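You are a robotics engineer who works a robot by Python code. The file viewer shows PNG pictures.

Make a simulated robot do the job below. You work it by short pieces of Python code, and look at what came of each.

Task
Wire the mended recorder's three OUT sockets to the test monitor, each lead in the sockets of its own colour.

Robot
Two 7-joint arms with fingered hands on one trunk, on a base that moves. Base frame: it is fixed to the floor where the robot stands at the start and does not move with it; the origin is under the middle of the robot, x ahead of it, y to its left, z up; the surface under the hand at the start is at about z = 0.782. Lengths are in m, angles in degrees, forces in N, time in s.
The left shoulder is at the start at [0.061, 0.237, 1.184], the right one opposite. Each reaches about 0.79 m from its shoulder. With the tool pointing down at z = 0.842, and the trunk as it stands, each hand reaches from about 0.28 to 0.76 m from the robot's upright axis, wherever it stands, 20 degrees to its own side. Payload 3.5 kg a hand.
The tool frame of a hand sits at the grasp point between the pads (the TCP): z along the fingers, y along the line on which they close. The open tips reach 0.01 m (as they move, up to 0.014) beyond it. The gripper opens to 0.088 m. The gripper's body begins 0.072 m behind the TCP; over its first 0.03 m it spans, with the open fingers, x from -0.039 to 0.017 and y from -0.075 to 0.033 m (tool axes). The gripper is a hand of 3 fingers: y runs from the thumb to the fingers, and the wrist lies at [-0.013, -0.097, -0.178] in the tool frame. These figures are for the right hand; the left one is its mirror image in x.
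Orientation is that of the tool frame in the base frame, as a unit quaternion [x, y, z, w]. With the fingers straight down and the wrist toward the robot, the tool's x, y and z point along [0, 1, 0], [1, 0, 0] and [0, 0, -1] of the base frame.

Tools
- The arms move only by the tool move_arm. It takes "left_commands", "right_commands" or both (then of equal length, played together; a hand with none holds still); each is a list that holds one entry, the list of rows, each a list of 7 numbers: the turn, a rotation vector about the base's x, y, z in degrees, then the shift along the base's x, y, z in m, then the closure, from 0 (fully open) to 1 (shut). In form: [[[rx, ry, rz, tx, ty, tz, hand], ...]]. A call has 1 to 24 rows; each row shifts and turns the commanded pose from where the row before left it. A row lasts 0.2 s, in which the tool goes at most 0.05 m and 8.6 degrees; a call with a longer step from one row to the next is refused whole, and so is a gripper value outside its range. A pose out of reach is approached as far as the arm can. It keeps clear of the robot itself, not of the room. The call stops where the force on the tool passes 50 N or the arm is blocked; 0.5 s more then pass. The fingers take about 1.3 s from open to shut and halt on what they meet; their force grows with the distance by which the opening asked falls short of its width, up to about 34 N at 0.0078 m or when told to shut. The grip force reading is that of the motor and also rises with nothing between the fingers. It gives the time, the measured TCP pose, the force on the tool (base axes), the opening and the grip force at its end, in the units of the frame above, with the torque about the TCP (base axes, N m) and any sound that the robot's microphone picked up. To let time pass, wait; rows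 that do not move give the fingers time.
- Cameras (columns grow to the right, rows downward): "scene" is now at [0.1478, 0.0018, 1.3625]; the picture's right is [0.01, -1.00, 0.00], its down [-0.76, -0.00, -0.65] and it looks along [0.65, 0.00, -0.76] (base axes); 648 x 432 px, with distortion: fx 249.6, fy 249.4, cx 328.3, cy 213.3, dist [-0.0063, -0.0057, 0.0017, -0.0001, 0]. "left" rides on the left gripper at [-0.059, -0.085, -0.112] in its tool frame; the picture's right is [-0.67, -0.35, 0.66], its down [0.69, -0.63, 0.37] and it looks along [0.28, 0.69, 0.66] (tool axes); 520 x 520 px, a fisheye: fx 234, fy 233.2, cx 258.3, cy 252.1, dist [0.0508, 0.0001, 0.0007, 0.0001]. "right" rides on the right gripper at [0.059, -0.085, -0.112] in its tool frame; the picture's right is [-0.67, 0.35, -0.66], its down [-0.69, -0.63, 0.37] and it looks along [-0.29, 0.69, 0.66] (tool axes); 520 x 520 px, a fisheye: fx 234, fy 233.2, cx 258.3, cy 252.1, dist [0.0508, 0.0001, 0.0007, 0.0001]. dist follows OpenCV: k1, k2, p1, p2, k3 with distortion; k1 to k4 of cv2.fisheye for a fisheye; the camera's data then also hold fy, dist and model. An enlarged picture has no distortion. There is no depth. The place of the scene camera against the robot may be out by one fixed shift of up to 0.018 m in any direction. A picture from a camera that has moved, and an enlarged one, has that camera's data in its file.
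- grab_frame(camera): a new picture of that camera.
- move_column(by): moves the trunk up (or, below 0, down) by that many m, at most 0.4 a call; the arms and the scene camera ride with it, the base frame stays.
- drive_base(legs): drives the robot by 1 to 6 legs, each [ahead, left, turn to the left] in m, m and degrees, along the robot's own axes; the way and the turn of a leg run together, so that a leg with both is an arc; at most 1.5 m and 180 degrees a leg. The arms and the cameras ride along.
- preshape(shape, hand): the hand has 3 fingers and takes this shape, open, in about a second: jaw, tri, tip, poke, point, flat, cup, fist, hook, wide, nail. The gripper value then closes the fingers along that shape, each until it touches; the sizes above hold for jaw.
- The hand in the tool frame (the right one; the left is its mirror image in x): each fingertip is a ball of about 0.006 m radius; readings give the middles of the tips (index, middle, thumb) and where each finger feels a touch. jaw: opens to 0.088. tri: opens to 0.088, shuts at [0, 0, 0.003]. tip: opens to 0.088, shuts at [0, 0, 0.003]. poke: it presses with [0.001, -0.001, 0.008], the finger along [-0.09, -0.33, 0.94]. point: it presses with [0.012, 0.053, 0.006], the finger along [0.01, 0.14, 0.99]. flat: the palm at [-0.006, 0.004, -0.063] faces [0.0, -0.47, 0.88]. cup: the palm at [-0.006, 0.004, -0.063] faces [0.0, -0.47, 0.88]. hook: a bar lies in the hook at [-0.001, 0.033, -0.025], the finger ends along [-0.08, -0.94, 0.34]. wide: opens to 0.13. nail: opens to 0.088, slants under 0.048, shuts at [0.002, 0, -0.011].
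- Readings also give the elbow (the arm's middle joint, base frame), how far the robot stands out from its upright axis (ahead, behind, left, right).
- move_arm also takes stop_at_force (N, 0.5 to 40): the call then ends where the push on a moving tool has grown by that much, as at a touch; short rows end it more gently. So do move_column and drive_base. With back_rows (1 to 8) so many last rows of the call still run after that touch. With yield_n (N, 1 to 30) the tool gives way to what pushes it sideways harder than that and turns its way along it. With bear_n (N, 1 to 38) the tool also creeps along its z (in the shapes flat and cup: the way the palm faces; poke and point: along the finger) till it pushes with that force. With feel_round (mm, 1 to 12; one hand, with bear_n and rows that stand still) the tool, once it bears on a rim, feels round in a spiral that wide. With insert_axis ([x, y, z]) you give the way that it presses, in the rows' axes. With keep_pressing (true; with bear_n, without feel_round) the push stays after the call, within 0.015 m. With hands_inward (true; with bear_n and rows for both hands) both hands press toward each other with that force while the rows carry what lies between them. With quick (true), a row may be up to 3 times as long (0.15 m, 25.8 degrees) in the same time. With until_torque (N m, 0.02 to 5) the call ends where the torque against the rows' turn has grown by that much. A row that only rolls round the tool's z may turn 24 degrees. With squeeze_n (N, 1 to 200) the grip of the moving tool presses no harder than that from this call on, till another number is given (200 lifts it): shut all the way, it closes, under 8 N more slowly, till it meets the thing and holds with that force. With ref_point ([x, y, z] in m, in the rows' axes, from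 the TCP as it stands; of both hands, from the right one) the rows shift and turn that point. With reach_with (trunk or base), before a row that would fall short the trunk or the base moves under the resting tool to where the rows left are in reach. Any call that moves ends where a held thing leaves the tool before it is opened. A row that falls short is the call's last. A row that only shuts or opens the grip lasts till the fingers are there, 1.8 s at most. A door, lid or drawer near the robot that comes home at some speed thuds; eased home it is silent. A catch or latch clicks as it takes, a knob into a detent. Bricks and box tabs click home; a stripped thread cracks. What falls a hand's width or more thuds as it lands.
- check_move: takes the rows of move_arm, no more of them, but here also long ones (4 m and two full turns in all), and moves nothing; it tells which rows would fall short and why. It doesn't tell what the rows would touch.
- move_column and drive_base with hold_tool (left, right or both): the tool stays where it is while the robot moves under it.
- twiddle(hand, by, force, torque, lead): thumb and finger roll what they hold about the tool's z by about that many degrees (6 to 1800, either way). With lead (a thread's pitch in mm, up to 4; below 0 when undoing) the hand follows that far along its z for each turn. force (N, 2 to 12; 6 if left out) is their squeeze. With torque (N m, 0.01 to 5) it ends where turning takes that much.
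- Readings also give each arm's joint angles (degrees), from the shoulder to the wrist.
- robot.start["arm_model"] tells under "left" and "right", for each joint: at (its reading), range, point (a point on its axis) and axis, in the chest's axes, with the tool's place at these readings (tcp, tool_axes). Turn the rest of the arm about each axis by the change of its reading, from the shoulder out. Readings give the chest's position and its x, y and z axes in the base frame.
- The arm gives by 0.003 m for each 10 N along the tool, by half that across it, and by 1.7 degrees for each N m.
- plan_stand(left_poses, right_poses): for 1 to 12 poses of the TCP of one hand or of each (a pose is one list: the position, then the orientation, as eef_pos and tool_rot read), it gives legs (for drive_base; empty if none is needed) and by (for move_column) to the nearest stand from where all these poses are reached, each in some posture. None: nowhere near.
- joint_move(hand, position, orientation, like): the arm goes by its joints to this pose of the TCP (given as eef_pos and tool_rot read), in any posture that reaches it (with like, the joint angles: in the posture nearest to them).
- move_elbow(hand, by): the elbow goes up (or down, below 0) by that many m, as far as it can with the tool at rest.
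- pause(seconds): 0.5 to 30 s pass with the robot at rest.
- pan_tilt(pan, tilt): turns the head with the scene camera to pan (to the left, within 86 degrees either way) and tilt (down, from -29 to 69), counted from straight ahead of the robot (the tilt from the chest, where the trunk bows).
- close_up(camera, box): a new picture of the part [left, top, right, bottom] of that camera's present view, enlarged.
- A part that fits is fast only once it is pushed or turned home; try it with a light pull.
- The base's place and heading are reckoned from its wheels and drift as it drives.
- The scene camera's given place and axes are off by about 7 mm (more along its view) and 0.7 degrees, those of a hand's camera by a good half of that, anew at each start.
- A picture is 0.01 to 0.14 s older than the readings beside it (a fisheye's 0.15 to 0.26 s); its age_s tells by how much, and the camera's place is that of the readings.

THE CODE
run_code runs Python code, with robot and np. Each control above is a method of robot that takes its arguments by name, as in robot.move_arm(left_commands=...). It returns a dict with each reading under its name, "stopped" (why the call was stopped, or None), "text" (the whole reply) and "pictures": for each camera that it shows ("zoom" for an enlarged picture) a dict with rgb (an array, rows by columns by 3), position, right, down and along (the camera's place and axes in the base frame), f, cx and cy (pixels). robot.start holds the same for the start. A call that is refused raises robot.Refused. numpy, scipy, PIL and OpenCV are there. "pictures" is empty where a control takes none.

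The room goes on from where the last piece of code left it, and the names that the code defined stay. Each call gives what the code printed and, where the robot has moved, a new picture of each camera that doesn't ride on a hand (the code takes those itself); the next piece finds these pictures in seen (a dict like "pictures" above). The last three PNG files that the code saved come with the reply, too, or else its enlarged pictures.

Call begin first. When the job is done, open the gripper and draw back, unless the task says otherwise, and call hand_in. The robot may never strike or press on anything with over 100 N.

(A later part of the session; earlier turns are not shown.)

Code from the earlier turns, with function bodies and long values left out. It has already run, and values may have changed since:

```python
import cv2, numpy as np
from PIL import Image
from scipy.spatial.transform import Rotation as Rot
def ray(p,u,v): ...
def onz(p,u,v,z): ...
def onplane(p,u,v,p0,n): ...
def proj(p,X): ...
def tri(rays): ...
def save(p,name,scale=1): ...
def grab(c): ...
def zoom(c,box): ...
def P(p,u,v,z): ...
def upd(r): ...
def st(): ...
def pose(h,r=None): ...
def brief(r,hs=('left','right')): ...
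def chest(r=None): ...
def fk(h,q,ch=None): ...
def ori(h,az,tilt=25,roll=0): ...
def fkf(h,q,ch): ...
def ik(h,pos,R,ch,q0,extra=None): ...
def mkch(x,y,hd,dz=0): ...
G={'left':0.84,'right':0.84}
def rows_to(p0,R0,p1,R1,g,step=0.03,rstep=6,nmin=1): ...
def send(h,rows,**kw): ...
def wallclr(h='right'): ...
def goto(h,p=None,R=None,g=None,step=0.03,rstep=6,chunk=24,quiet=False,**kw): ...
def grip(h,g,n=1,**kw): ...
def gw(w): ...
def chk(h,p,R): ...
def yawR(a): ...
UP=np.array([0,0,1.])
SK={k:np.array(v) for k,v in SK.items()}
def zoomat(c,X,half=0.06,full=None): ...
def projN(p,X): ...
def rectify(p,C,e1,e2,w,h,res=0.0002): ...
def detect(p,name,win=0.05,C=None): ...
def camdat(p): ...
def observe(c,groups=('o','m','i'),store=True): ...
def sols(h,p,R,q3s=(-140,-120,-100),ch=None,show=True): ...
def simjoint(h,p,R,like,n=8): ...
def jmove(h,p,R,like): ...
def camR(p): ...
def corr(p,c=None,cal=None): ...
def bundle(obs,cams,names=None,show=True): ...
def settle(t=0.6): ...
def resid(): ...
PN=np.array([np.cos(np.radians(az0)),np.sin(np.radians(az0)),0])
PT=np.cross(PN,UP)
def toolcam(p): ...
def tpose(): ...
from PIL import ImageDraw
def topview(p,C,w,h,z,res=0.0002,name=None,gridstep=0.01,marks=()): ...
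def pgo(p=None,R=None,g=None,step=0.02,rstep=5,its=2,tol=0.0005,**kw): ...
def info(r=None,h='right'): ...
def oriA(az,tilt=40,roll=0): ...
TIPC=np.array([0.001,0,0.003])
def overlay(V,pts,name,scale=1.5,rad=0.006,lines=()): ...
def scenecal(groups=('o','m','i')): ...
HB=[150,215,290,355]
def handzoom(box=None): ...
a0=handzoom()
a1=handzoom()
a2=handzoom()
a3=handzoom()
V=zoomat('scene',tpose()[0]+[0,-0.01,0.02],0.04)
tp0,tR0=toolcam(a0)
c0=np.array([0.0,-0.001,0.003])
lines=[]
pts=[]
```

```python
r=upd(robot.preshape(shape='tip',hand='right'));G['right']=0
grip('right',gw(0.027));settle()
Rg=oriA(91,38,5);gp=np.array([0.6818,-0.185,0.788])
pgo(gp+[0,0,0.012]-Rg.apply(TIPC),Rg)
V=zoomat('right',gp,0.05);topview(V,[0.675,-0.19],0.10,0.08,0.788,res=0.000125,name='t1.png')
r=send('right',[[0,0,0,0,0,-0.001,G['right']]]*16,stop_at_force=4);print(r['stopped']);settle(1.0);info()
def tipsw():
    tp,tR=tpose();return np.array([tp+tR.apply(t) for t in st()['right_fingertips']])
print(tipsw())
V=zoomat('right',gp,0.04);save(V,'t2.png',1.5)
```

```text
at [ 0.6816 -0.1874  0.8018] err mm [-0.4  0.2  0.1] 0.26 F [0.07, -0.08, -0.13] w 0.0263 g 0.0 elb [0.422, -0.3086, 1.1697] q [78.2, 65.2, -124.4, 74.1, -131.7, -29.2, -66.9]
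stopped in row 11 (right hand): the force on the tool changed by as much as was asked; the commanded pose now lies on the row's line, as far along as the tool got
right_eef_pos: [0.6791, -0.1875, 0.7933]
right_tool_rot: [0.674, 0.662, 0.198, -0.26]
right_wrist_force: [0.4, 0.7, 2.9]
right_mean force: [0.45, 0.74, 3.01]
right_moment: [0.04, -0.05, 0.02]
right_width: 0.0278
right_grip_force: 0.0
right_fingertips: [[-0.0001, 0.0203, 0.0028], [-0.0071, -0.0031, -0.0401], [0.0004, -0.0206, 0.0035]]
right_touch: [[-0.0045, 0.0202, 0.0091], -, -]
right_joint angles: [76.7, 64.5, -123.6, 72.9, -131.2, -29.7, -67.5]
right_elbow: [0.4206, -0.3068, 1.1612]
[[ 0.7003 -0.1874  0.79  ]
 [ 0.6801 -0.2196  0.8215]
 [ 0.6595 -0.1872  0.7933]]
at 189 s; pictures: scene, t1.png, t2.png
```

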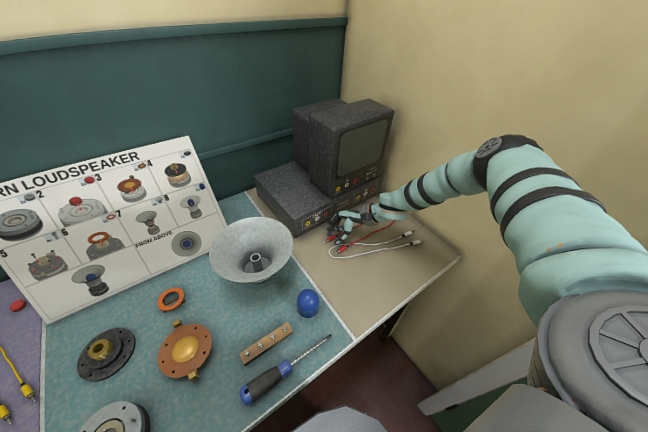

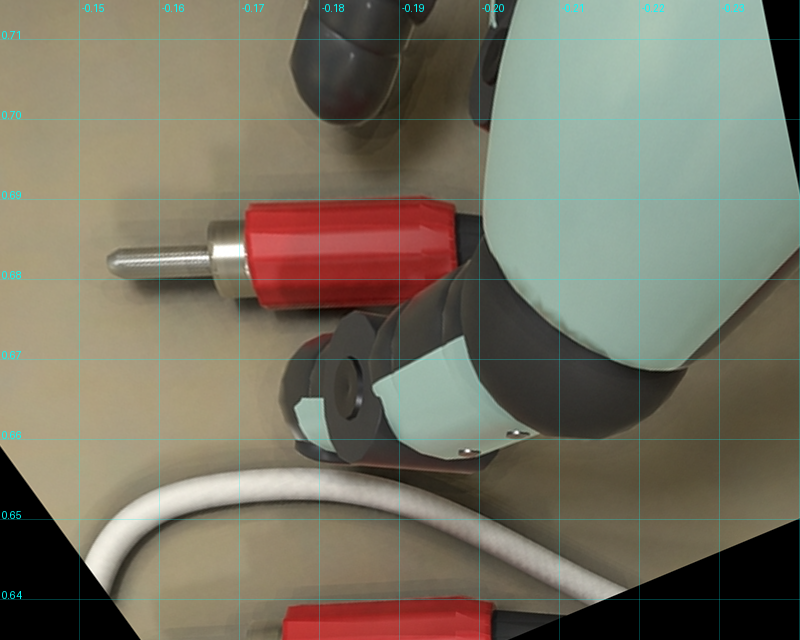

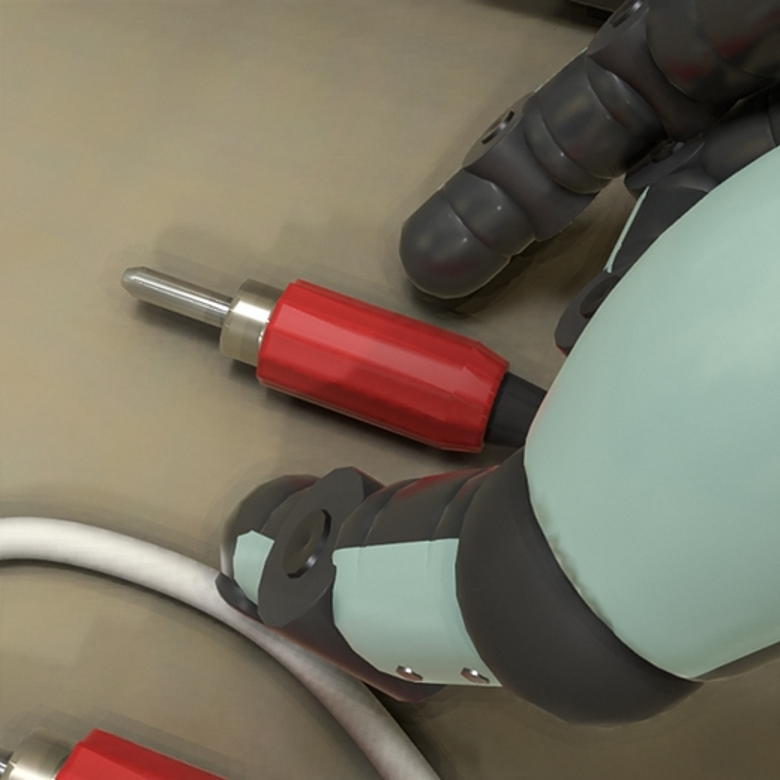

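```python
Rg=oriA(91.5,38,2);gp=np.array([0.683,-0.184,0.788])
pgo(gp+[0,0,0.006]-Rg.apply(TIPC),Rg,step=0.005,tol=0.0008)
r=send('right',[[0,0,0,0,0,-0.001,G['right']]]*8,stop_at_force=2.5);print(r['stopped']);settle();print(tipsw());info()
r=grip('right',1.0,squeeze_n=6);info();print(tipsw())
a0=handzoom()
send('right',[[0,0,0,0,0,0.006,1]]*5);settle();info();a1=handzoom()
settle(5);a2=handzoom();info()
settle(5);a3=handzoom();info()
save(np.vstack([np.hstack([a0['rgb'],a1['rgb']]),np.hstack([a2['rgb'],a3['rgb']])]),'t1.png')
V=zoomat('scene',tpose()[0],0.04);save(V,'t2.png',1.5)
```

```text
at [ 0.6825 -0.1871  0.7955] err mm [-0.6 -0.5 -0.3] 0.12 F [-0.13, -0.25, 0.08] w 0.0277 g 0.0 elb [0.4102, -0.3109, 1.1601] q [74.3, 65.7, -119.5, 74.0, -129.9, -28.6, -73.2]
stopped in row 6 (right hand): the force on the tool changed by as much as was asked; the commanded pose now lies on the row's line, as far along as the tool got
[[ 0.7043 -0.1834  0.7901]
 [ 0.6831 -0.2167  0.8203]
 [ 0.6638 -0.1845  0.7911]]
right_eef_pos: [0.6832, -0.186, 0.7921]
right_tool_rot: [0.665, 0.672, 0.216, -0.244]
right_wrist_force: [-0.3, 0.6, 1.1]
right_mean force: [-0.08, 0.08, 1.46]
right_moment: [-0.03, -0.03, 0.02]
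right_width: 0.0279
right_grip_force: 0.1
right_fingertips: [[0.0006, 0.02, 0.0033], [-0.0071, -0.0031, -0.0401], [0.0004, -0.0206, 0.0035]]
right_touch: [[-0.004, 0.0202, 0.009], -, -]
right_joint angles: [73.9, 65.4, -119.3, 73.4, -129.8, -28.7, -73.4]
right_elbow: [0.4127, -0.3115, 1.1596]
right_eef_pos: [0.683, -0.186, 0.7922]
right_tool_rot: [0.665, 0.672, 0.216, -0.244]
right_wrist_force: [-0.1, 0.1, 0.3]
right_mean force: [0.84, -0.4, 1.39]
right_moment: [0.0, -0.02, 0.01]
right_width: 0.0069
right_grip_force: 3.0
right_fingertips: [[0.0004, 0.0114, 0.0037], [-0.007, -0.0031, -0.0453], [0.0, -0.0094, 0.0024]]
right_touch: [[-0.0001, 0.0069, 0.0037], -, [-0.0006, -0.0036, 0.003]]
right_joint angles: [73.9, 65.4, -119.3, 73.5, -129.8, -28.7, -73.4]
right_elbow: [0.4127, -0.3115, 1.1596]
[[ 0.6955 -0.1836  0.79  ]
 [ 0.683  -0.2198  0.8246]
 [ 0.6748 -0.1852  0.7915]]
right_eef_pos: [0.6821, -0.1863, 0.8209]
right_tool_rot: [0.665, 0.672, 0.216, -0.244]
right_wrist_force: [0.0, 0.3, 1.2]
right_mean force: [0.0, 0.11, -0.2]
right_moment: [-0.01, -0.03, 0.0]
right_width: 0.0072
right_grip_force: 3.0
right_fingertips: [[-0.0001, 0.0108, 0.0039], [-0.007, -0.0031, -0.0453], [0.0, -0.0094, 0.0024]]
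right_touch: [[0.0, 0.0072, 0.0028], -, [-0.0002, -0.0045, 0.0025]]
right_joint angles: [79.0, 68.9, -121.8, 78.5, -131.7, -27.1, -71.4]
right_elbow: [0.4074, -0.3133, 1.1832]
right_eef_pos: [0.6821, -0.1862, 0.8208]
right_tool_rot: [0.665, 0.672, 0.216, -0.244]
right_wrist_force: [0.3, -0.5, -0.5]
right_mean force: [0.01, -0.03, -0.16]
right_moment: [0.01, -0.02, -0.02]
right_width: 0.0072
right_grip_force: 3.3
right_fingertips: [[-0.0001, 0.0108, 0.0039], [-0.007, -0.0031, -0.0453], [0.0, -0.0094, 0.0024]]
right_touch: [[-0.0005, 0.0069, 0.0035], -, [0.0002, -0.0038, 0.0032]]
right_joint angles: [79.0, 68.9, -121.8, 78.5, -131.7, -27.1, -71.4]
right_elbow: [0.4074, -0.3133, 1.1832]
right_eef_pos: [0.6821, -0.1862, 0.8208]
right_tool_rot: [0.665, 0.672, 0.216, -0.244]
right_wrist_force: [0.8, 0.1, 0.2]
right_mean force: [0.03, 0.01, -0.12]
right_moment: [0.0, 0.0, 0.0]
right_width: 0.0072
right_grip_force: 3.0
right_fingertips: [[-0.0001, 0.0108, 0.0039], [-0.007, -0.0031, -0.0453], [0.0, -0.0094, 0.0024]]
right_touch: [[-0.0003, 0.0068, 0.0025], -, [0.0004, -0.0033, 0.0036]]
right_joint angles: [79.0, 68.9, -121.8, 78.5, -131.7, -27.1, -71.4]
right_elbow: [0.4074, -0.3133, 1.1832]
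at 207 s; pictures: scene, t1.png, t2.png
```

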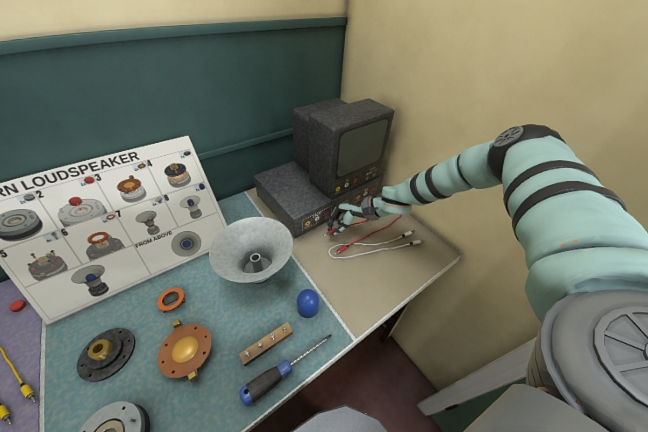

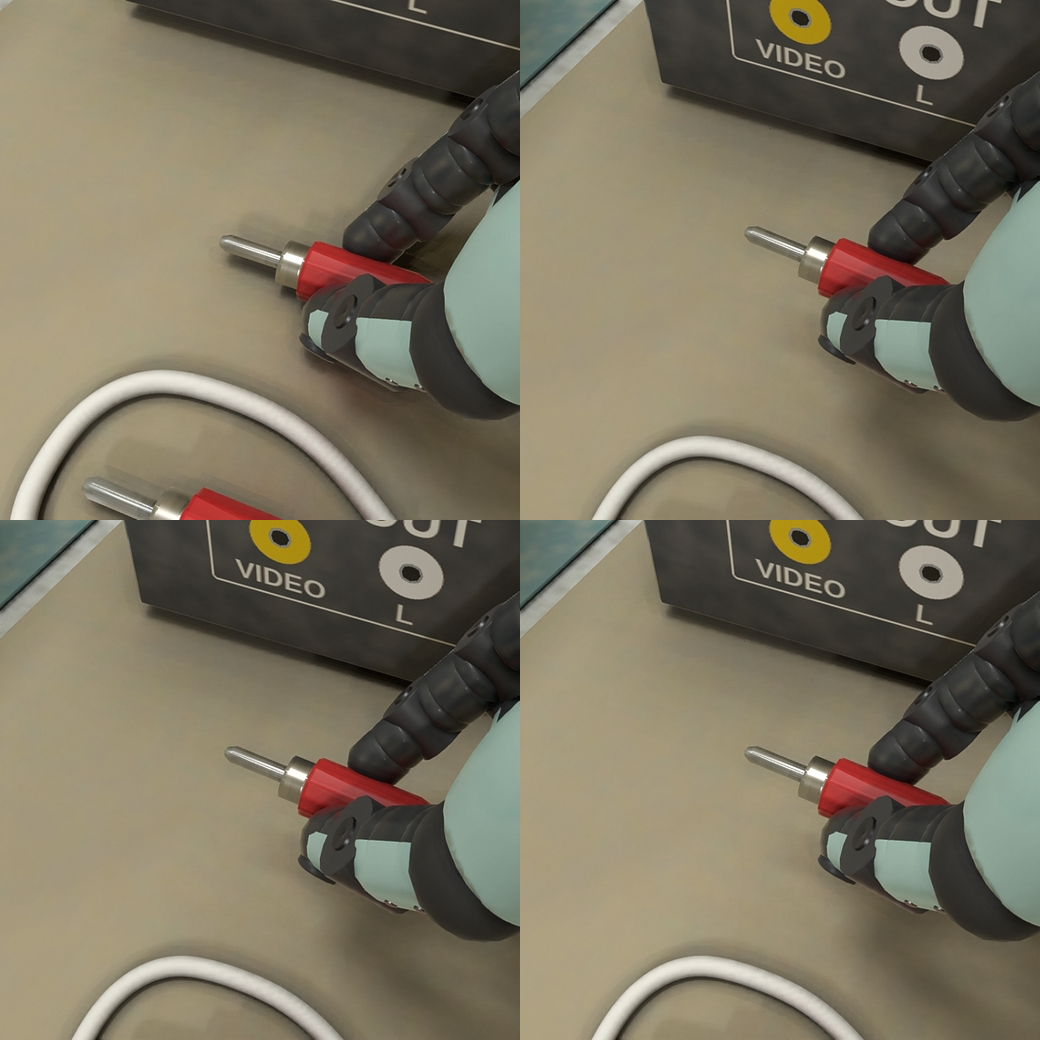

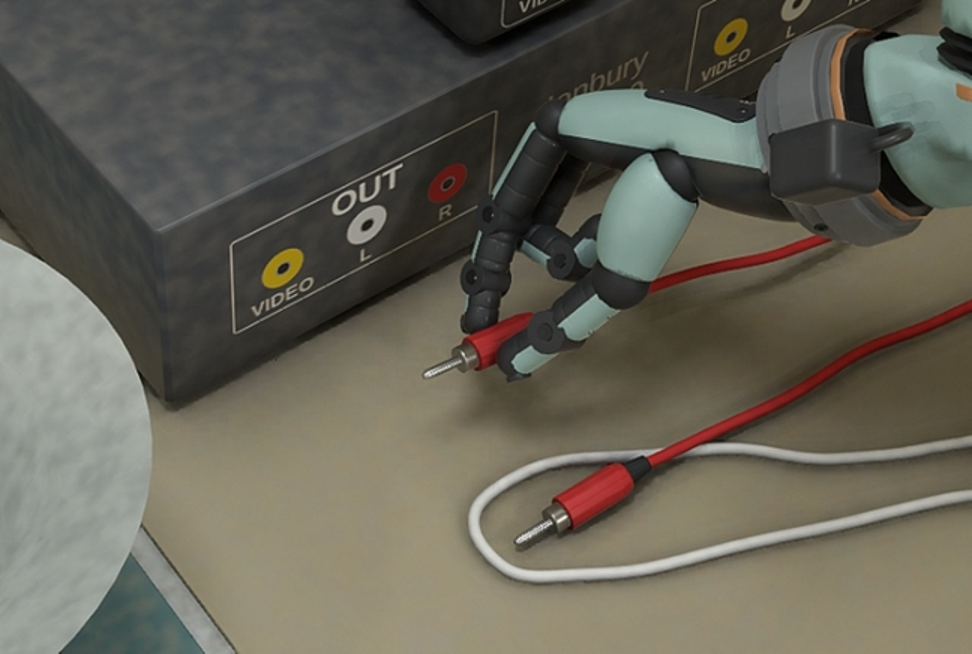

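```python
Rt=oriA(5.5,38,25)
q1=simjoint('right',[0.675,-0.20,0.835],Rt,[85,65,-122,88,-150,45,0],n=9)
```

```text
target [  88.   69. -122.  106. -161.   53.    3.] 0.0 0.0
 tcp [ 0.682 -0.188  0.824] cam [ 0.601 -0.212  0.952] wr [ 0.592 -0.309  0.96 ] elb [ 0.41  -0.32   1.182]
 tcp [ 0.681 -0.183  0.817] cam [ 0.615 -0.197  0.954] wr [ 0.59  -0.292  0.962] elb [ 0.411 -0.319  1.186]
 tcp [ 0.68  -0.18   0.812] cam [ 0.627 -0.186  0.955] wr [ 0.587 -0.275  0.965] elb [ 0.413 -0.318  1.19 ]
 tcp [ 0.68  -0.178  0.809] cam [ 0.638 -0.178  0.956] wr [ 0.583 -0.258  0.969] elb [ 0.414 -0.317  1.194]
 tcp [ 0.679 -0.179  0.808] cam [ 0.647 -0.173  0.957] wr [ 0.579 -0.242  0.974] elb [ 0.416 -0.315  1.198]
 tcp [ 0.679 -0.182  0.81 ] cam [ 0.653 -0.171  0.96 ] wr [ 0.573 -0.225  0.978] elb [ 0.417 -0.314  1.202]
 tcp [ 0.678 -0.187  0.815] cam [ 0.656 -0.171  0.965] wr [ 0.567 -0.21   0.984] elb [ 0.418 -0.313  1.206]
 tcp [ 0.677 -0.193  0.823] cam [ 0.655 -0.174  0.973] wr [ 0.56  -0.194  0.99 ] elb [ 0.419 -0.312  1.21 ]
 tcp [ 0.675 -0.2    0.835] cam [ 0.65  -0.178  0.984] wr [ 0.553 -0.18   0.996] elb [ 0.42  -0.31   1.215]
at 207 s; pictures: none, as the robot has not moved
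```

```python
send('right',[[0,0,0,0,0,0.007,1]]*3);settle()
Rt=oriA(5.5,38,32)
q0=np.array(st()['right_joint angles']);q1,_,_,_=ik('right',np.array([0.685,-0.205,0.85]),Rt,chest(),np.array([88,68,-124,100,-150,45,0.]));print(q1)
hs=[]
for s in (0.25,0.5,0.75,1.0):
    q=q0+(q1-q0)*s;pp,Q,_=fkf('right',q,chest())
    r=jmove('right',pp,Rot.from_matrix(Q),q);hs.append(handzoom()['rgb'])
    if r['right_width']<0.004 or r['stopped']: break
settle();info()
save(np.hstack(hs)[::2,::2],'t1.png')
V=handzoom();save(V,'t2.png',1.5)
V=zoomat('scene',tpose()[0]+[0.03,0,-0.01],0.06);save(V,'t3.png',1.5)
```

```text
[  89.7554   72.1995 -121.8126  104.1735 -151.3543   41.3867    0.7598]
t 209.9 stopped None
right [0.6853, -0.1825, 0.8387] [0.78, 0.508, 0.209, -0.301] F [-1.0, 0.5, 0.4] M [0.0, -0.02, 0.03] w 0.0073 g 2.9 elb [0.405, -0.3189, 1.211] q [84.8, 70.8, -125.0, 86.8, -132.4, -10.7, -55.8]
t 211.0 stopped None
right [0.6859, -0.1834, 0.8425] [0.862, 0.328, 0.22, -0.318] F [-0.2, 0.6, 0.6] M [-0.02, 0.01, 0.02] w 0.006 g 3.3 elb [0.3969, -0.3242, 1.2142] q [85.9, 73.5, -121.3, 94.4, -137.4, 8.3, -40.6]
t 211.9 stopped None
right [0.6862, -0.1911, 0.8407] [0.909, 0.139, 0.247, -0.305] F [-0.1, 0.2, -0.6] M [-0.02, -0.01, 0.01] w 0.0063 g 3.2 elb [0.3959, -0.3215, 1.2158] q [85.8, 74.0, -118.2, 100.0, -145.5, 27.0, -21.5]
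t 213.1 stopped None
right [0.6836, -0.2027, 0.8481] [0.912, -0.046, 0.301, -0.276] F [0.6, -0.3, -0.7] M [-0.04, -0.02, -0.02] w 0.0038 g 3.2 elb [0.3987, -0.3229, 1.2172] q [86.3, 74.0, -116.8, 105.0, -151.7, 43.4, -2.6]
right_eef_pos: [0.6836, -0.2026, 0.848]
right_tool_rot: [0.912, -0.047, 0.3, -0.276]
right_wrist_force: [-0.6, -0.4, 1.2]
right_mean force: [0.29, -0.14, -0.32]
right_moment: [-0.01, -0.02, 0.02]
right_width: 0.0038
right_grip_force: 3.0
right_fingertips: [[0.0009, 0.0099, 0.0038], [-0.007, -0.0031, -0.0453], [0.0, -0.0077, 0.0032]]
right_touch: [[-0.0014, 0.0071, 0.0049], -, [0.0002, -0.0029, 0.0037]]
right_joint angles: [86.4, 73.9, -116.9, 105.0, -151.5, 43.5, -2.8]
right_elbow: [0.3987, -0.3229, 1.2172]
at 214 s; pictures: scene, t1.png, t2.png, t3.png
```

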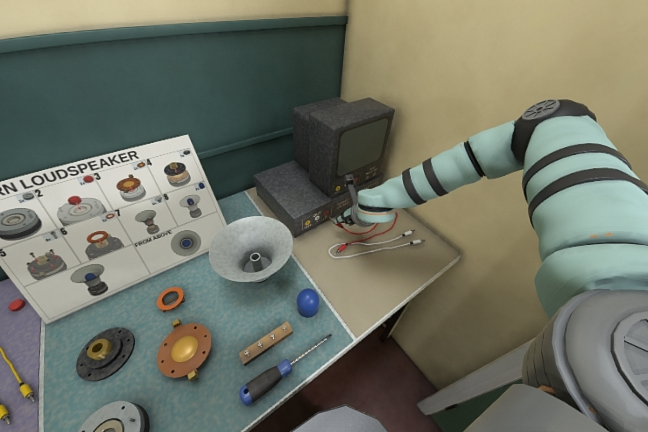

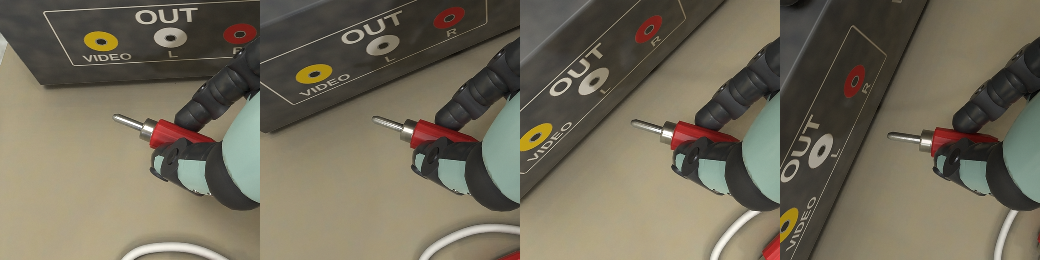

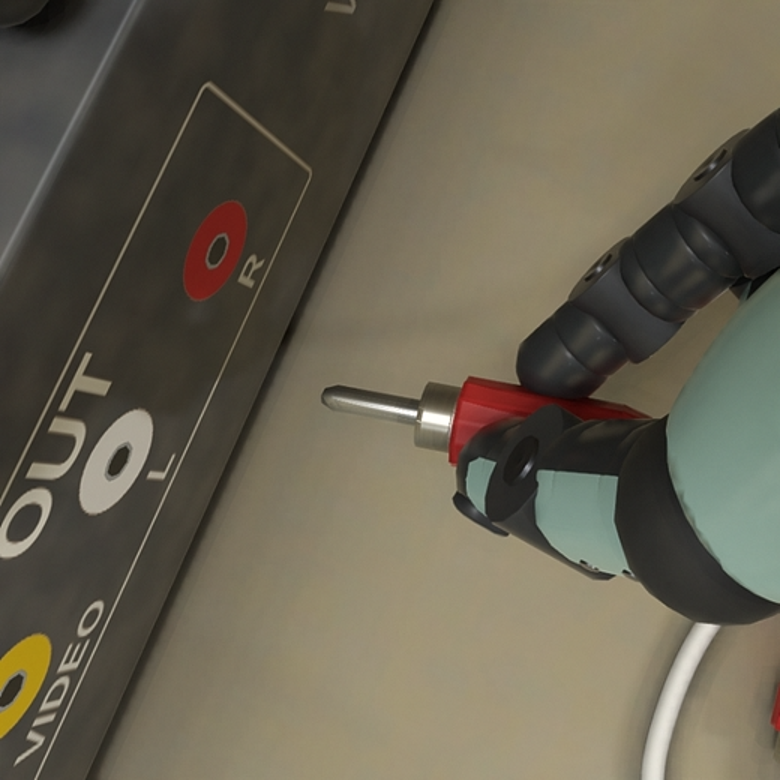

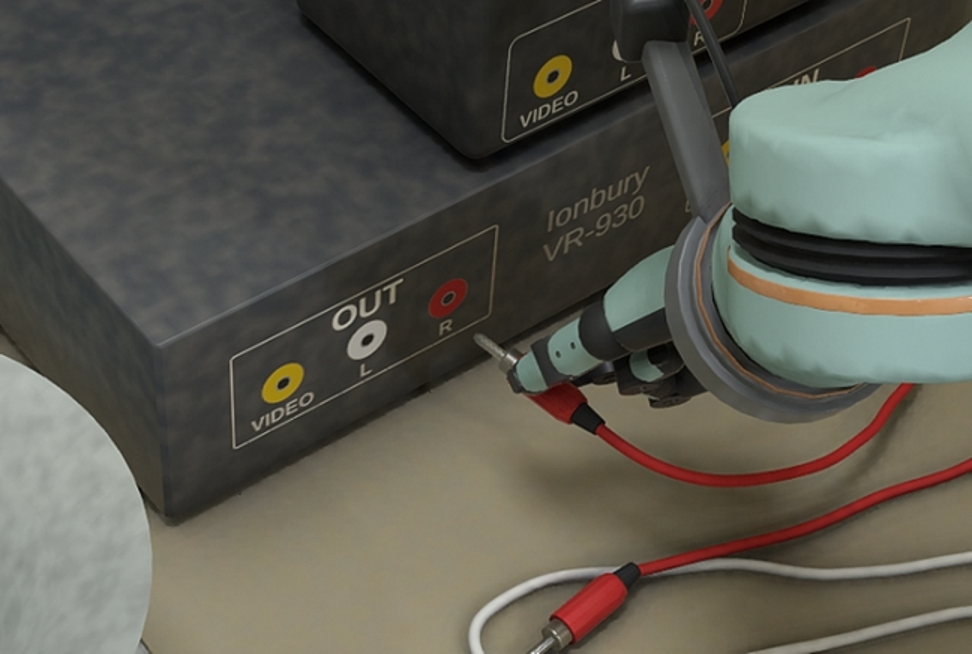

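```python
VS=V;VH=handzoom()
def rr(V,uv,scale=1.5): return ray(corr(V),(uv[0]+0.5)/scale-0.5,(uv[1]+0.5)/scale-0.5)
def plugpose(views,scale=1.5):
    # views: (V, tip px or None, axis px a, axis px b)
    ns=[];rs=[]
    for V,t,a_,b_ in views:
        o,da=rr(V,a_,scale);_,db=rr(V,b_,scale);n_=np.cross(da,db);ns.append(n_/np.linalg.norm(n_))
        if t is not None: rs.append(rr(V,t,scale))
    tip,e=tri(rs)
    d=np.linalg.svd(np.array(ns))[2][-1]
    if d@PN<0: d=-d
    print('tip',tip,e,'az',np.degrees(np.arctan2(d[1],d[0])).round(1),'el',np.degrees(np.arcsin(d[2])).round(1),'plane angle',np.degrees(np.arccos(abs(ns[0]@ns[1]))).round())
    return tip,d
scenecal(('o','m'))
tip,d=plugpose([(VH,(322,397),(322,397),(420,411)),(VS,(474,336),(474,336),(601,429))])
tp,tR=tpose();print('in tool',tR.inv().apply(tip-tp),tR.inv().apply(d),tR.inv().apply(tip-tp-d*0.03))
def plugov(V,tip,d,name,scale=1.5):
    q=corr(V);I=Image.fromarray(V['rgb']).resize((int(V['rgb'].shape[1]*scale),int(V['rgb'].shape[0]*scale)),Image.BICUBIC);dr=ImageDraw.Draw(I)
    e1=np.cross(d,UP);e1/=np.linalg.norm(e1);e2=np.cross(d,e1);an=np.linspace(0,2*np.pi,25)
    for s,r_ in [(0.0,0.0003),(0.002,0.0018),(0.013,0.0018),(0.013,0.0042),(0.0175,0.006),(0.039,0.006),(0.043,0.004),(0.052,0.0027)]:
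        uv=(projN(q,tip-d*s+r_*(np.cos(an)[:,None]*e1+np.sin(an)[:,None]*e2))+0.5)*scale
        dr.line([tuple(x) for x in uv],fill=(0,255,0))
    I.save(name)
plugov(VH,tip,d,'t1.png');plugov(VS,tip,d,'t2.png')
```

```text
scene ['oy', 'ow', 'orr', 'my']
scene cal [-4.889  -0.3757  6.5052] [ 0.0534 -0.0227  0.6918] res 0.14239327810972036
tip [ 0.7152 -0.1934  0.8412] [0.0004, 0.0004] az 18.5 el 7.2 plane angle 33.0
in tool [ 0.0187 -0.0034  0.0271] [ 0.7549 -0.2536  0.6048] [-0.004   0.0042  0.009 ]
at 214 s; pictures: t1.png, t2.png
```

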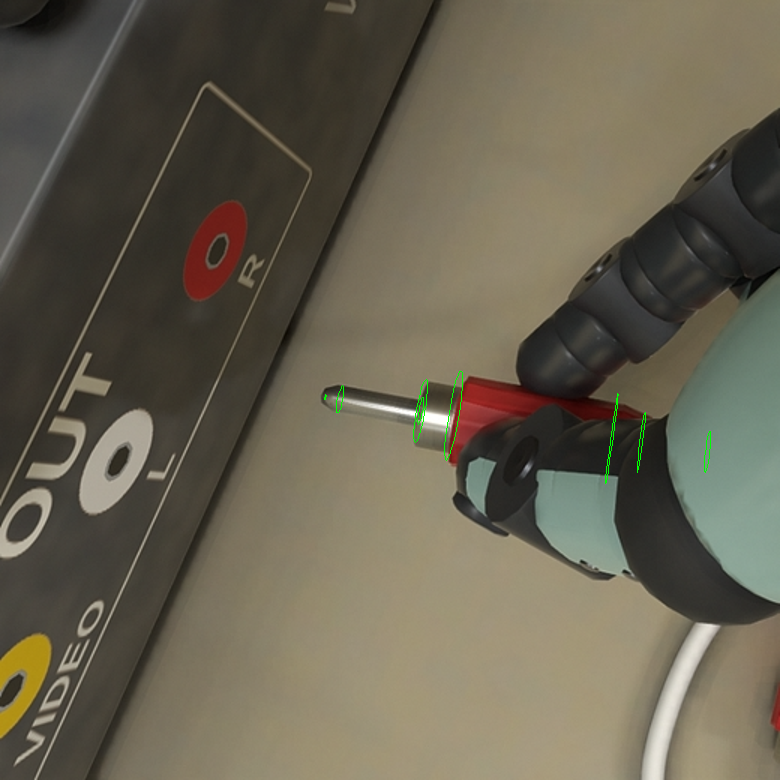

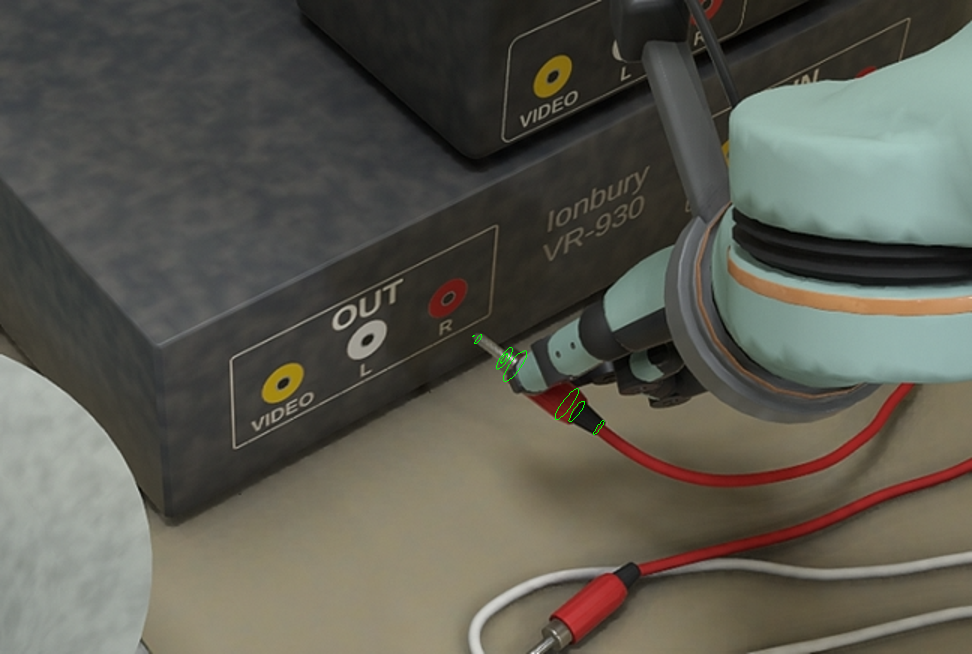

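```python
def align_target(tip,d,S,gap):
    tp,tR=tpose()
    ax=np.cross(d,PN);s_=np.linalg.norm(ax);Rr=Rot.from_rotvec(ax/max(s_,1e-9)*np.arctan2(s_,d@PN))
    return S-PN*gap+Rr.apply(tp-tip),Rr*tR
pt_,Rt=align_target(tip,d,SK['orr'],0.006)
chk('right',pt_,Rt)
pgo(pt_,Rt,step=0.008,rstep=3,its=1);info()
VH=handzoom();save(VH,'t1.png',1.5)
VS=zoomat('scene',SK['orr']-PN*0.02,0.06);save(VS,'t2.png',1.5)
```

```text
every row is in reach
right fingertips at the last pose, as now bent (base frame): [[0.712, -0.218, 0.827], [0.68, -0.22, 0.867], [0.714, -0.203, 0.837]]
at [ 0.7098 -0.2101  0.8351] err mm [-0.4 -0.7 -0.1] 0.35 F [-0.24, -0.18, -0.07] w 0.0038 g 3.2 elb [0.4377, -0.2881, 1.2131] q [89.8, 64.4, -118.9, 94.2, -132.7, 50.7, -8.0]
right_eef_pos: [0.7102, -0.2077, 0.8347]
right_tool_rot: [0.921, -0.162, 0.27, -0.23]
right_wrist_force: [-0.5, 0.9, 0.3]
right_mean force: [-0.24, -0.18, -0.07]
right_moment: [-0.01, 0.03, 0.02]
right_width: 0.0038
right_grip_force: 3.2
right_fingertips: [[0.0009, 0.0099, 0.0038], [-0.007, -0.0031, -0.0453], [0.0, -0.0077, 0.0032]]
right_touch: [[-0.0014, 0.0069, 0.0045], -, [0.0005, -0.0032, 0.0035]]
right_joint angles: [89.8, 64.4, -118.9, 94.2, -132.7, 50.7, -8.0]
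right_elbow: [0.4377, -0.2881, 1.2131]
at 216 s; pictures: scene, t1.png, t2.png
```

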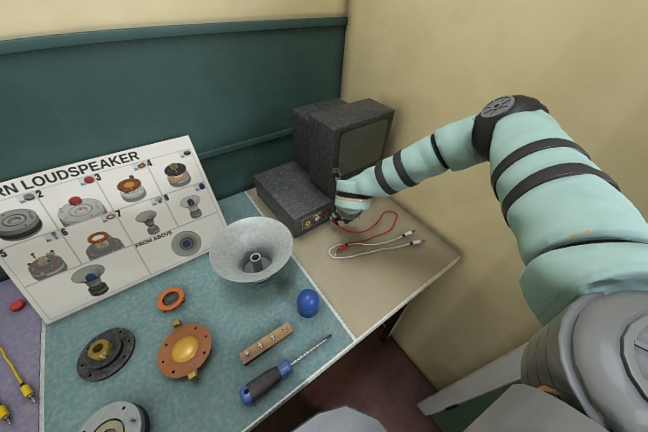

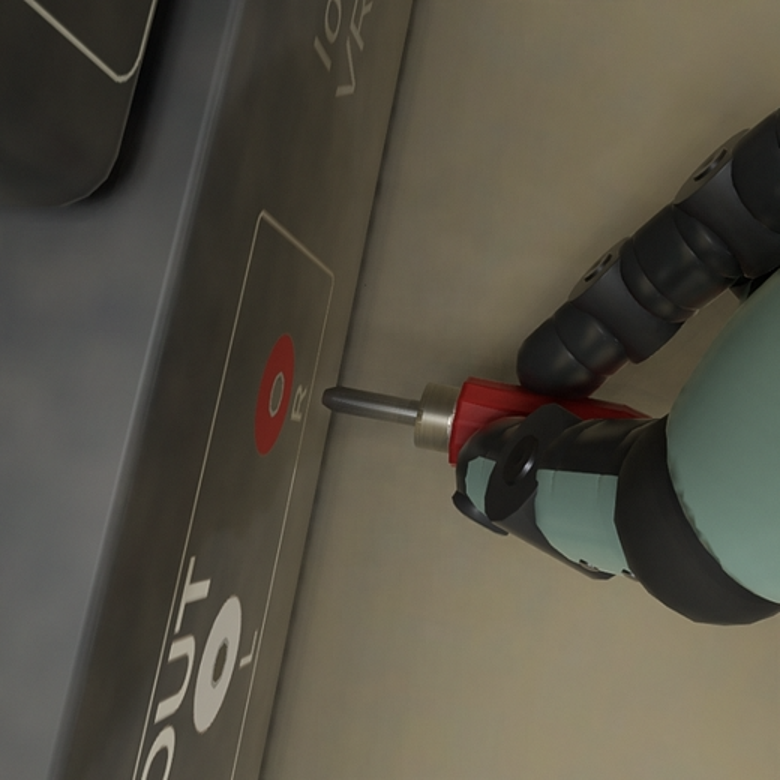

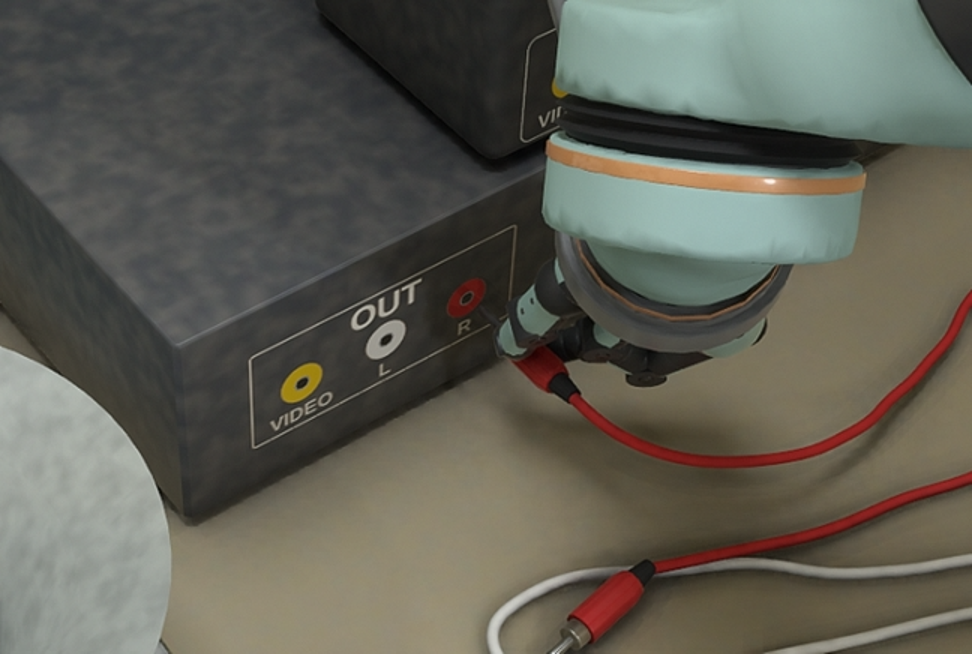

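```python
def crop(V,X,half,name,scale,gamma=0.6,mark=()):
    q=corr(V);u,v=projN(q,X)[0];s=q['f']*half/((np.array(X)-q['position'])@q['along'])
    W=dict(V);N=700;k_=N/(2*s)
    M=np.array([[k_,0,N/2-k_*u],[0,k_,N/2-k_*v]])
    im=cv2.warpAffine(V['rgb'],M,(N,N),flags=cv2.INTER_CUBIC);im=(255*(im/255.)**gamma).astype(np.uint8)
    W['rgb']=im;W['f']=V['f']*k_;W['cx']=k_*(V['cx']-u)+N/2;W['cy']=k_*(V['cy']-v)+N/2
    I=Image.fromarray(im);d_=ImageDraw.Draw(I,'RGBA')
    for g_ in range(0,N,50):
        d_.line([(g_,0),(g_,6)],fill=(0,255,255));d_.line([(0,g_),(6,g_)],fill=(0,255,255));d_.text((g_+2,6),str(g_),fill=(0,255,255));d_.text((8,g_),str(g_),fill=(0,255,255))
    for m in mark:
        a_,b_=projN(corr(W),m)[0];d_.line([(a_-12,b_),(a_-4,b_)],fill=(0,255,0));d_.line([(a_+4,b_),(a_+12,b_)],fill=(0,255,0));d_.line([(a_,b_-12),(a_,b_-4)],fill=(0,255,0));d_.line([(a_,b_+4),(a_,b_+12)],fill=(0,255,0))
    if name: I.save(name)
    return W
scenecal(('o',))
S=SK['orr']
WH=crop(zoomat('right',S-PN*0.008,0.02),S-PN*0.008,0.018,'t1.png',1,mark=[S,S-PN*0.006])
WS=crop(zoomat('scene',S-PN*0.008,0.02),S-PN*0.008,0.022,'t2.png',1,mark=[S,S-PN*0.006])
```

```text
scene ['oy', 'ow', 'orr']
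scene cal [-3.2669 -2.5145  1.183 ] [-0.0944 -0.1292  0.5541] res 0.11360437932061984
at 216 s; pictures: t1.png, t2.png
```

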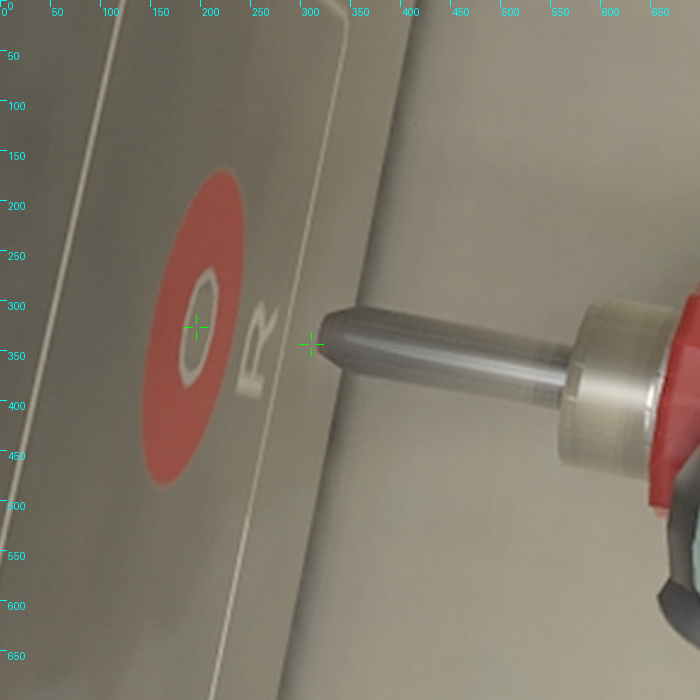

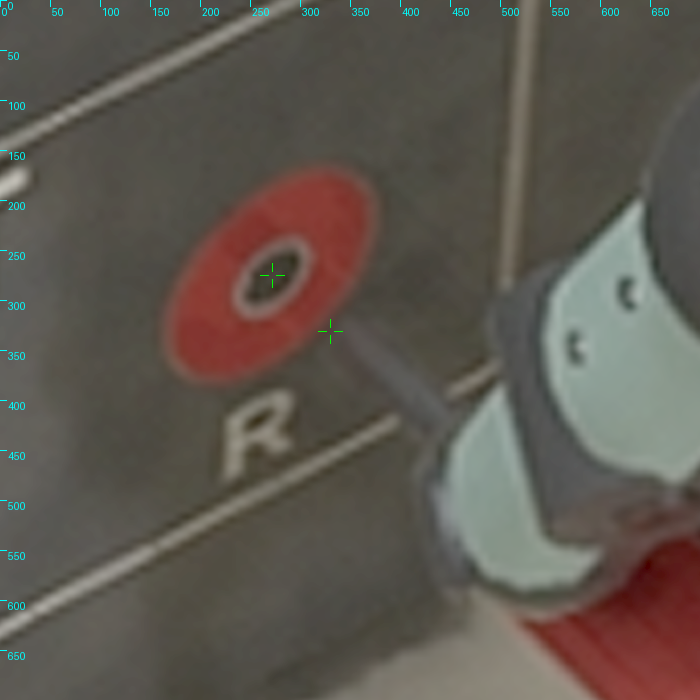

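```python
def offs(WH,th,sh,WS,ts,ss):
    T,e1=tri([rr(WH,th,1),rr(WS,ts,1)]);S_,e2=tri([rr(WH,sh,1),rr(WS,ss,1)])
    o=T-S_;print('tip-socket mm: axial %.1f right %.1f up %.1f'%(o@PN*1000,o@PT*1000,o[2]*1000),e1,e2);return o
o=offs(WH,(320,333),(198,327),WS,(340,322),(272,276))
lat=o-PN*(o@PN)
def shift(v,n=1,g=None,**kw):
    v=np.array(v)/n;return send('right',[[0,0,0,*map(float,v),G['right'] if g is None else g]]*n,**kw)
p_a=tpose()[0]
shift(PN*0.003-lat,2);settle()
print('moved',((tpose()[0]-p_a)@np.array([PN,PT,UP]).T*1000).round(1))
r=shift(PN*0.012,12,stop_at_force=2.5);print(r['stopped']);settle();info()
print('moved',((tpose()[0]-p_a)@np.array([PN,PT,UP]).T*1000).round(1))
def look2(S,back=0.008,hh=0.022,hs=0.028,mark=None):
    global WH,WS
    mark=[S] if mark is None else mark
    WH=crop(zoomat('right',S-PN*back,hh*1.1),S-PN*back,hh,'t1.png',1,mark=mark)
    WS=crop(zoomat('scene',S-PN*back,hs*1.6),S-PN*back,hs,'t2.png',1,mark=mark)
look2(S,0.012)
```

```text
tip-socket mm: axial -6.4 right 0.5 up 0.8 [0.0001, 0.0001] [0.0001, 0.0001]
moved [ 3.5 -0.9 -0.5]
stopped in row 12 (right hand): the held thing left the tool; the commanded pose is now the measured one
right_eef_pos: [0.7241, -0.2077, 0.8352]
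right_tool_rot: [0.921, -0.162, 0.27, -0.23]
right_wrist_force: [-0.7, -0.5, 0.4]
right_mean force: [-0.2, -0.63, 0.1]
right_moment: [-0.02, -0.01, 0.04]
right_width: 0.0031
right_grip_force: 6.6
right_fingertips: [[0.0012, 0.0051, 0.0029], [-0.0071, -0.0037, -0.041], [-0.0001, -0.0035, 0.0011]]
right_joint angles: [89.6, 62.5, -118.1, 90.6, -129.8, 50.2, -10.5]
right_elbow: [0.4457, -0.284, 1.212]
moved [15.  -0.1 -0.6]
at 221 s; pictures: scene, t1.png, t2.png
```

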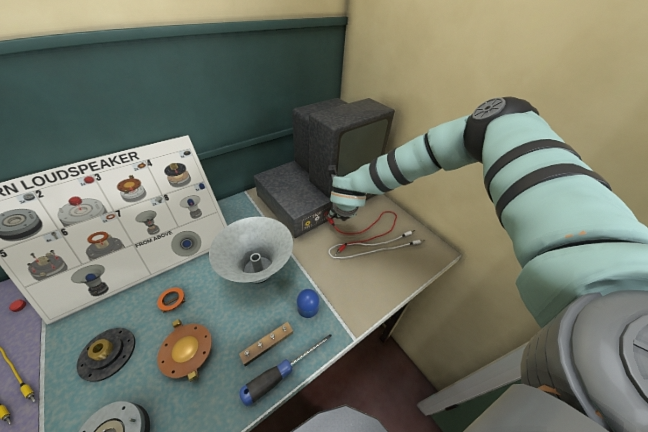

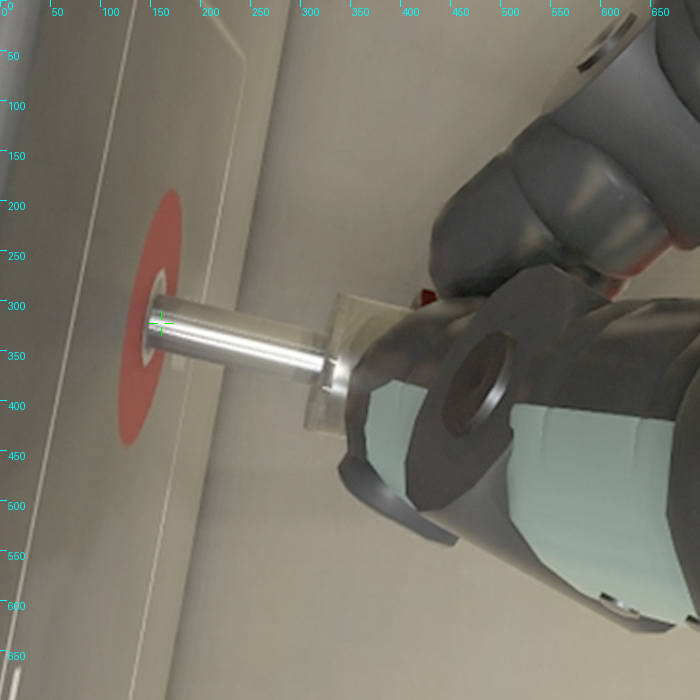

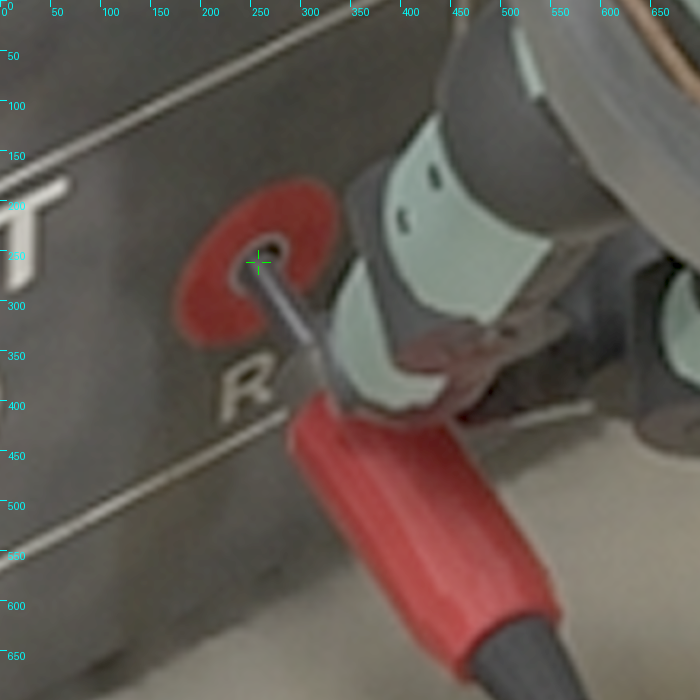

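```python
send('right',[[0,0,0,0,0,0.001,gw(0.015)],[0,0,0,0,0,0.001,gw(0.03)],[0,0,0,0,0,0,gw(0.03)]]);settle();info()
look2(S,0.022,0.035,0.04)
```

```text
right_eef_pos: [0.7235, -0.2077, 0.8368]
right_tool_rot: [0.921, -0.162, 0.27, -0.23]
right_wrist_force: [0.4, 0.0, 0.5]
right_mean force: [0.03, -0.27, 0.12]
right_moment: [0.04, -0.02, 0.0]
right_width: 0.0295
right_grip_force: 0.1
right_fingertips: [[-0.001, 0.021, 0.004], [-0.0065, -0.0028, -0.0407], [-0.0004, -0.022, 0.003]]
right_joint angles: [89.9, 62.7, -118.1, 90.9, -129.6, 50.4, -10.8]
right_elbow: [0.4443, -0.2811, 1.2124]
at 223 s; pictures: scene, t1.png, t2.png
```

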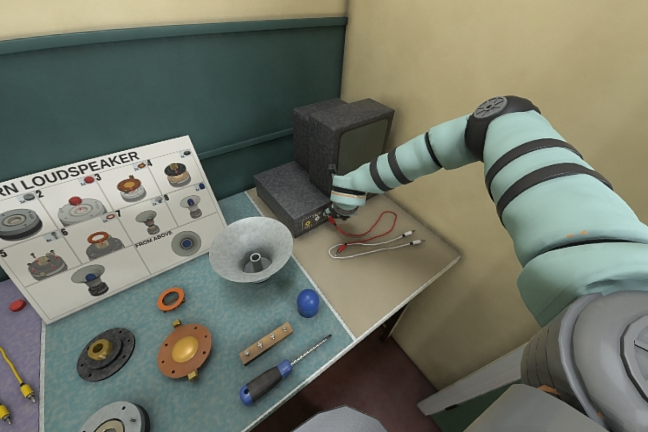

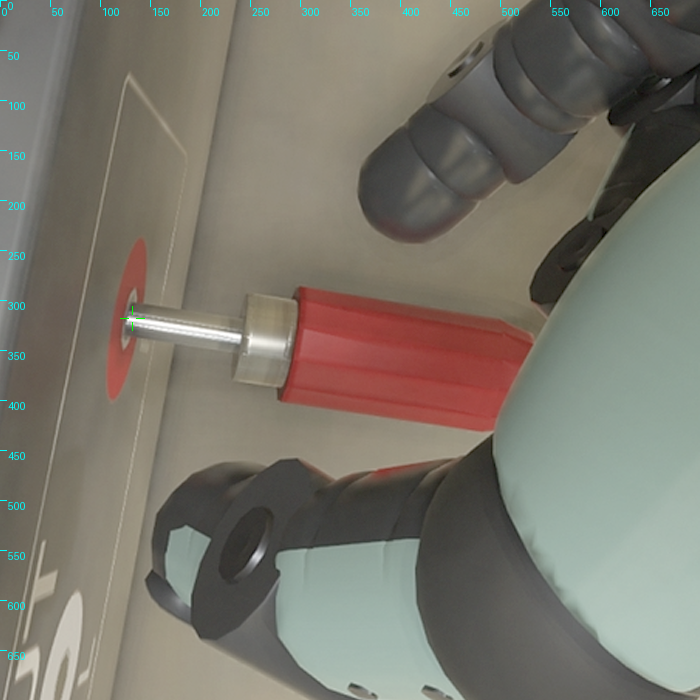

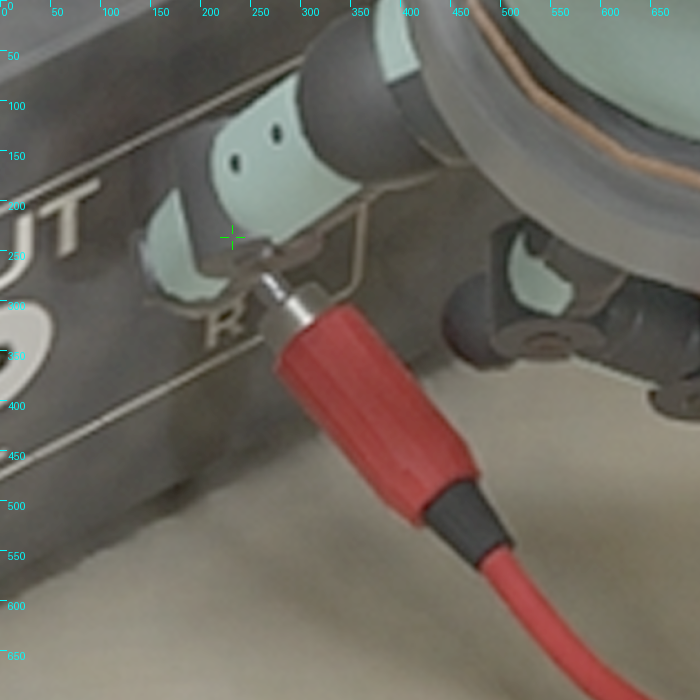

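```python
_,d=plugpose([(WH,(132,319),(132,319),(495,376)),(WS,(233,238),(233,238),(497,556))],1)
tip=S+d*0.002
plugov(WH,tip,d,'t1.png',1);plugov(WS,tip,d,'t2.png',1)
tp,tR=tpose();print('d in tool',tR.inv().apply(d),'body mid in tool',tR.inv().apply(tip-d*0.03-tp))
```

```text
tip [ 0.7473 -0.2048  0.8246] [0.0001, 0.0001] az 5.1 el 10.9 plane angle 27.0
d in tool [ 0.8262 -0.3411  0.4484] body mid in tool [-0.0117  0.0092  0.0115]
at 223 s; pictures: t1.png, t2.png
```

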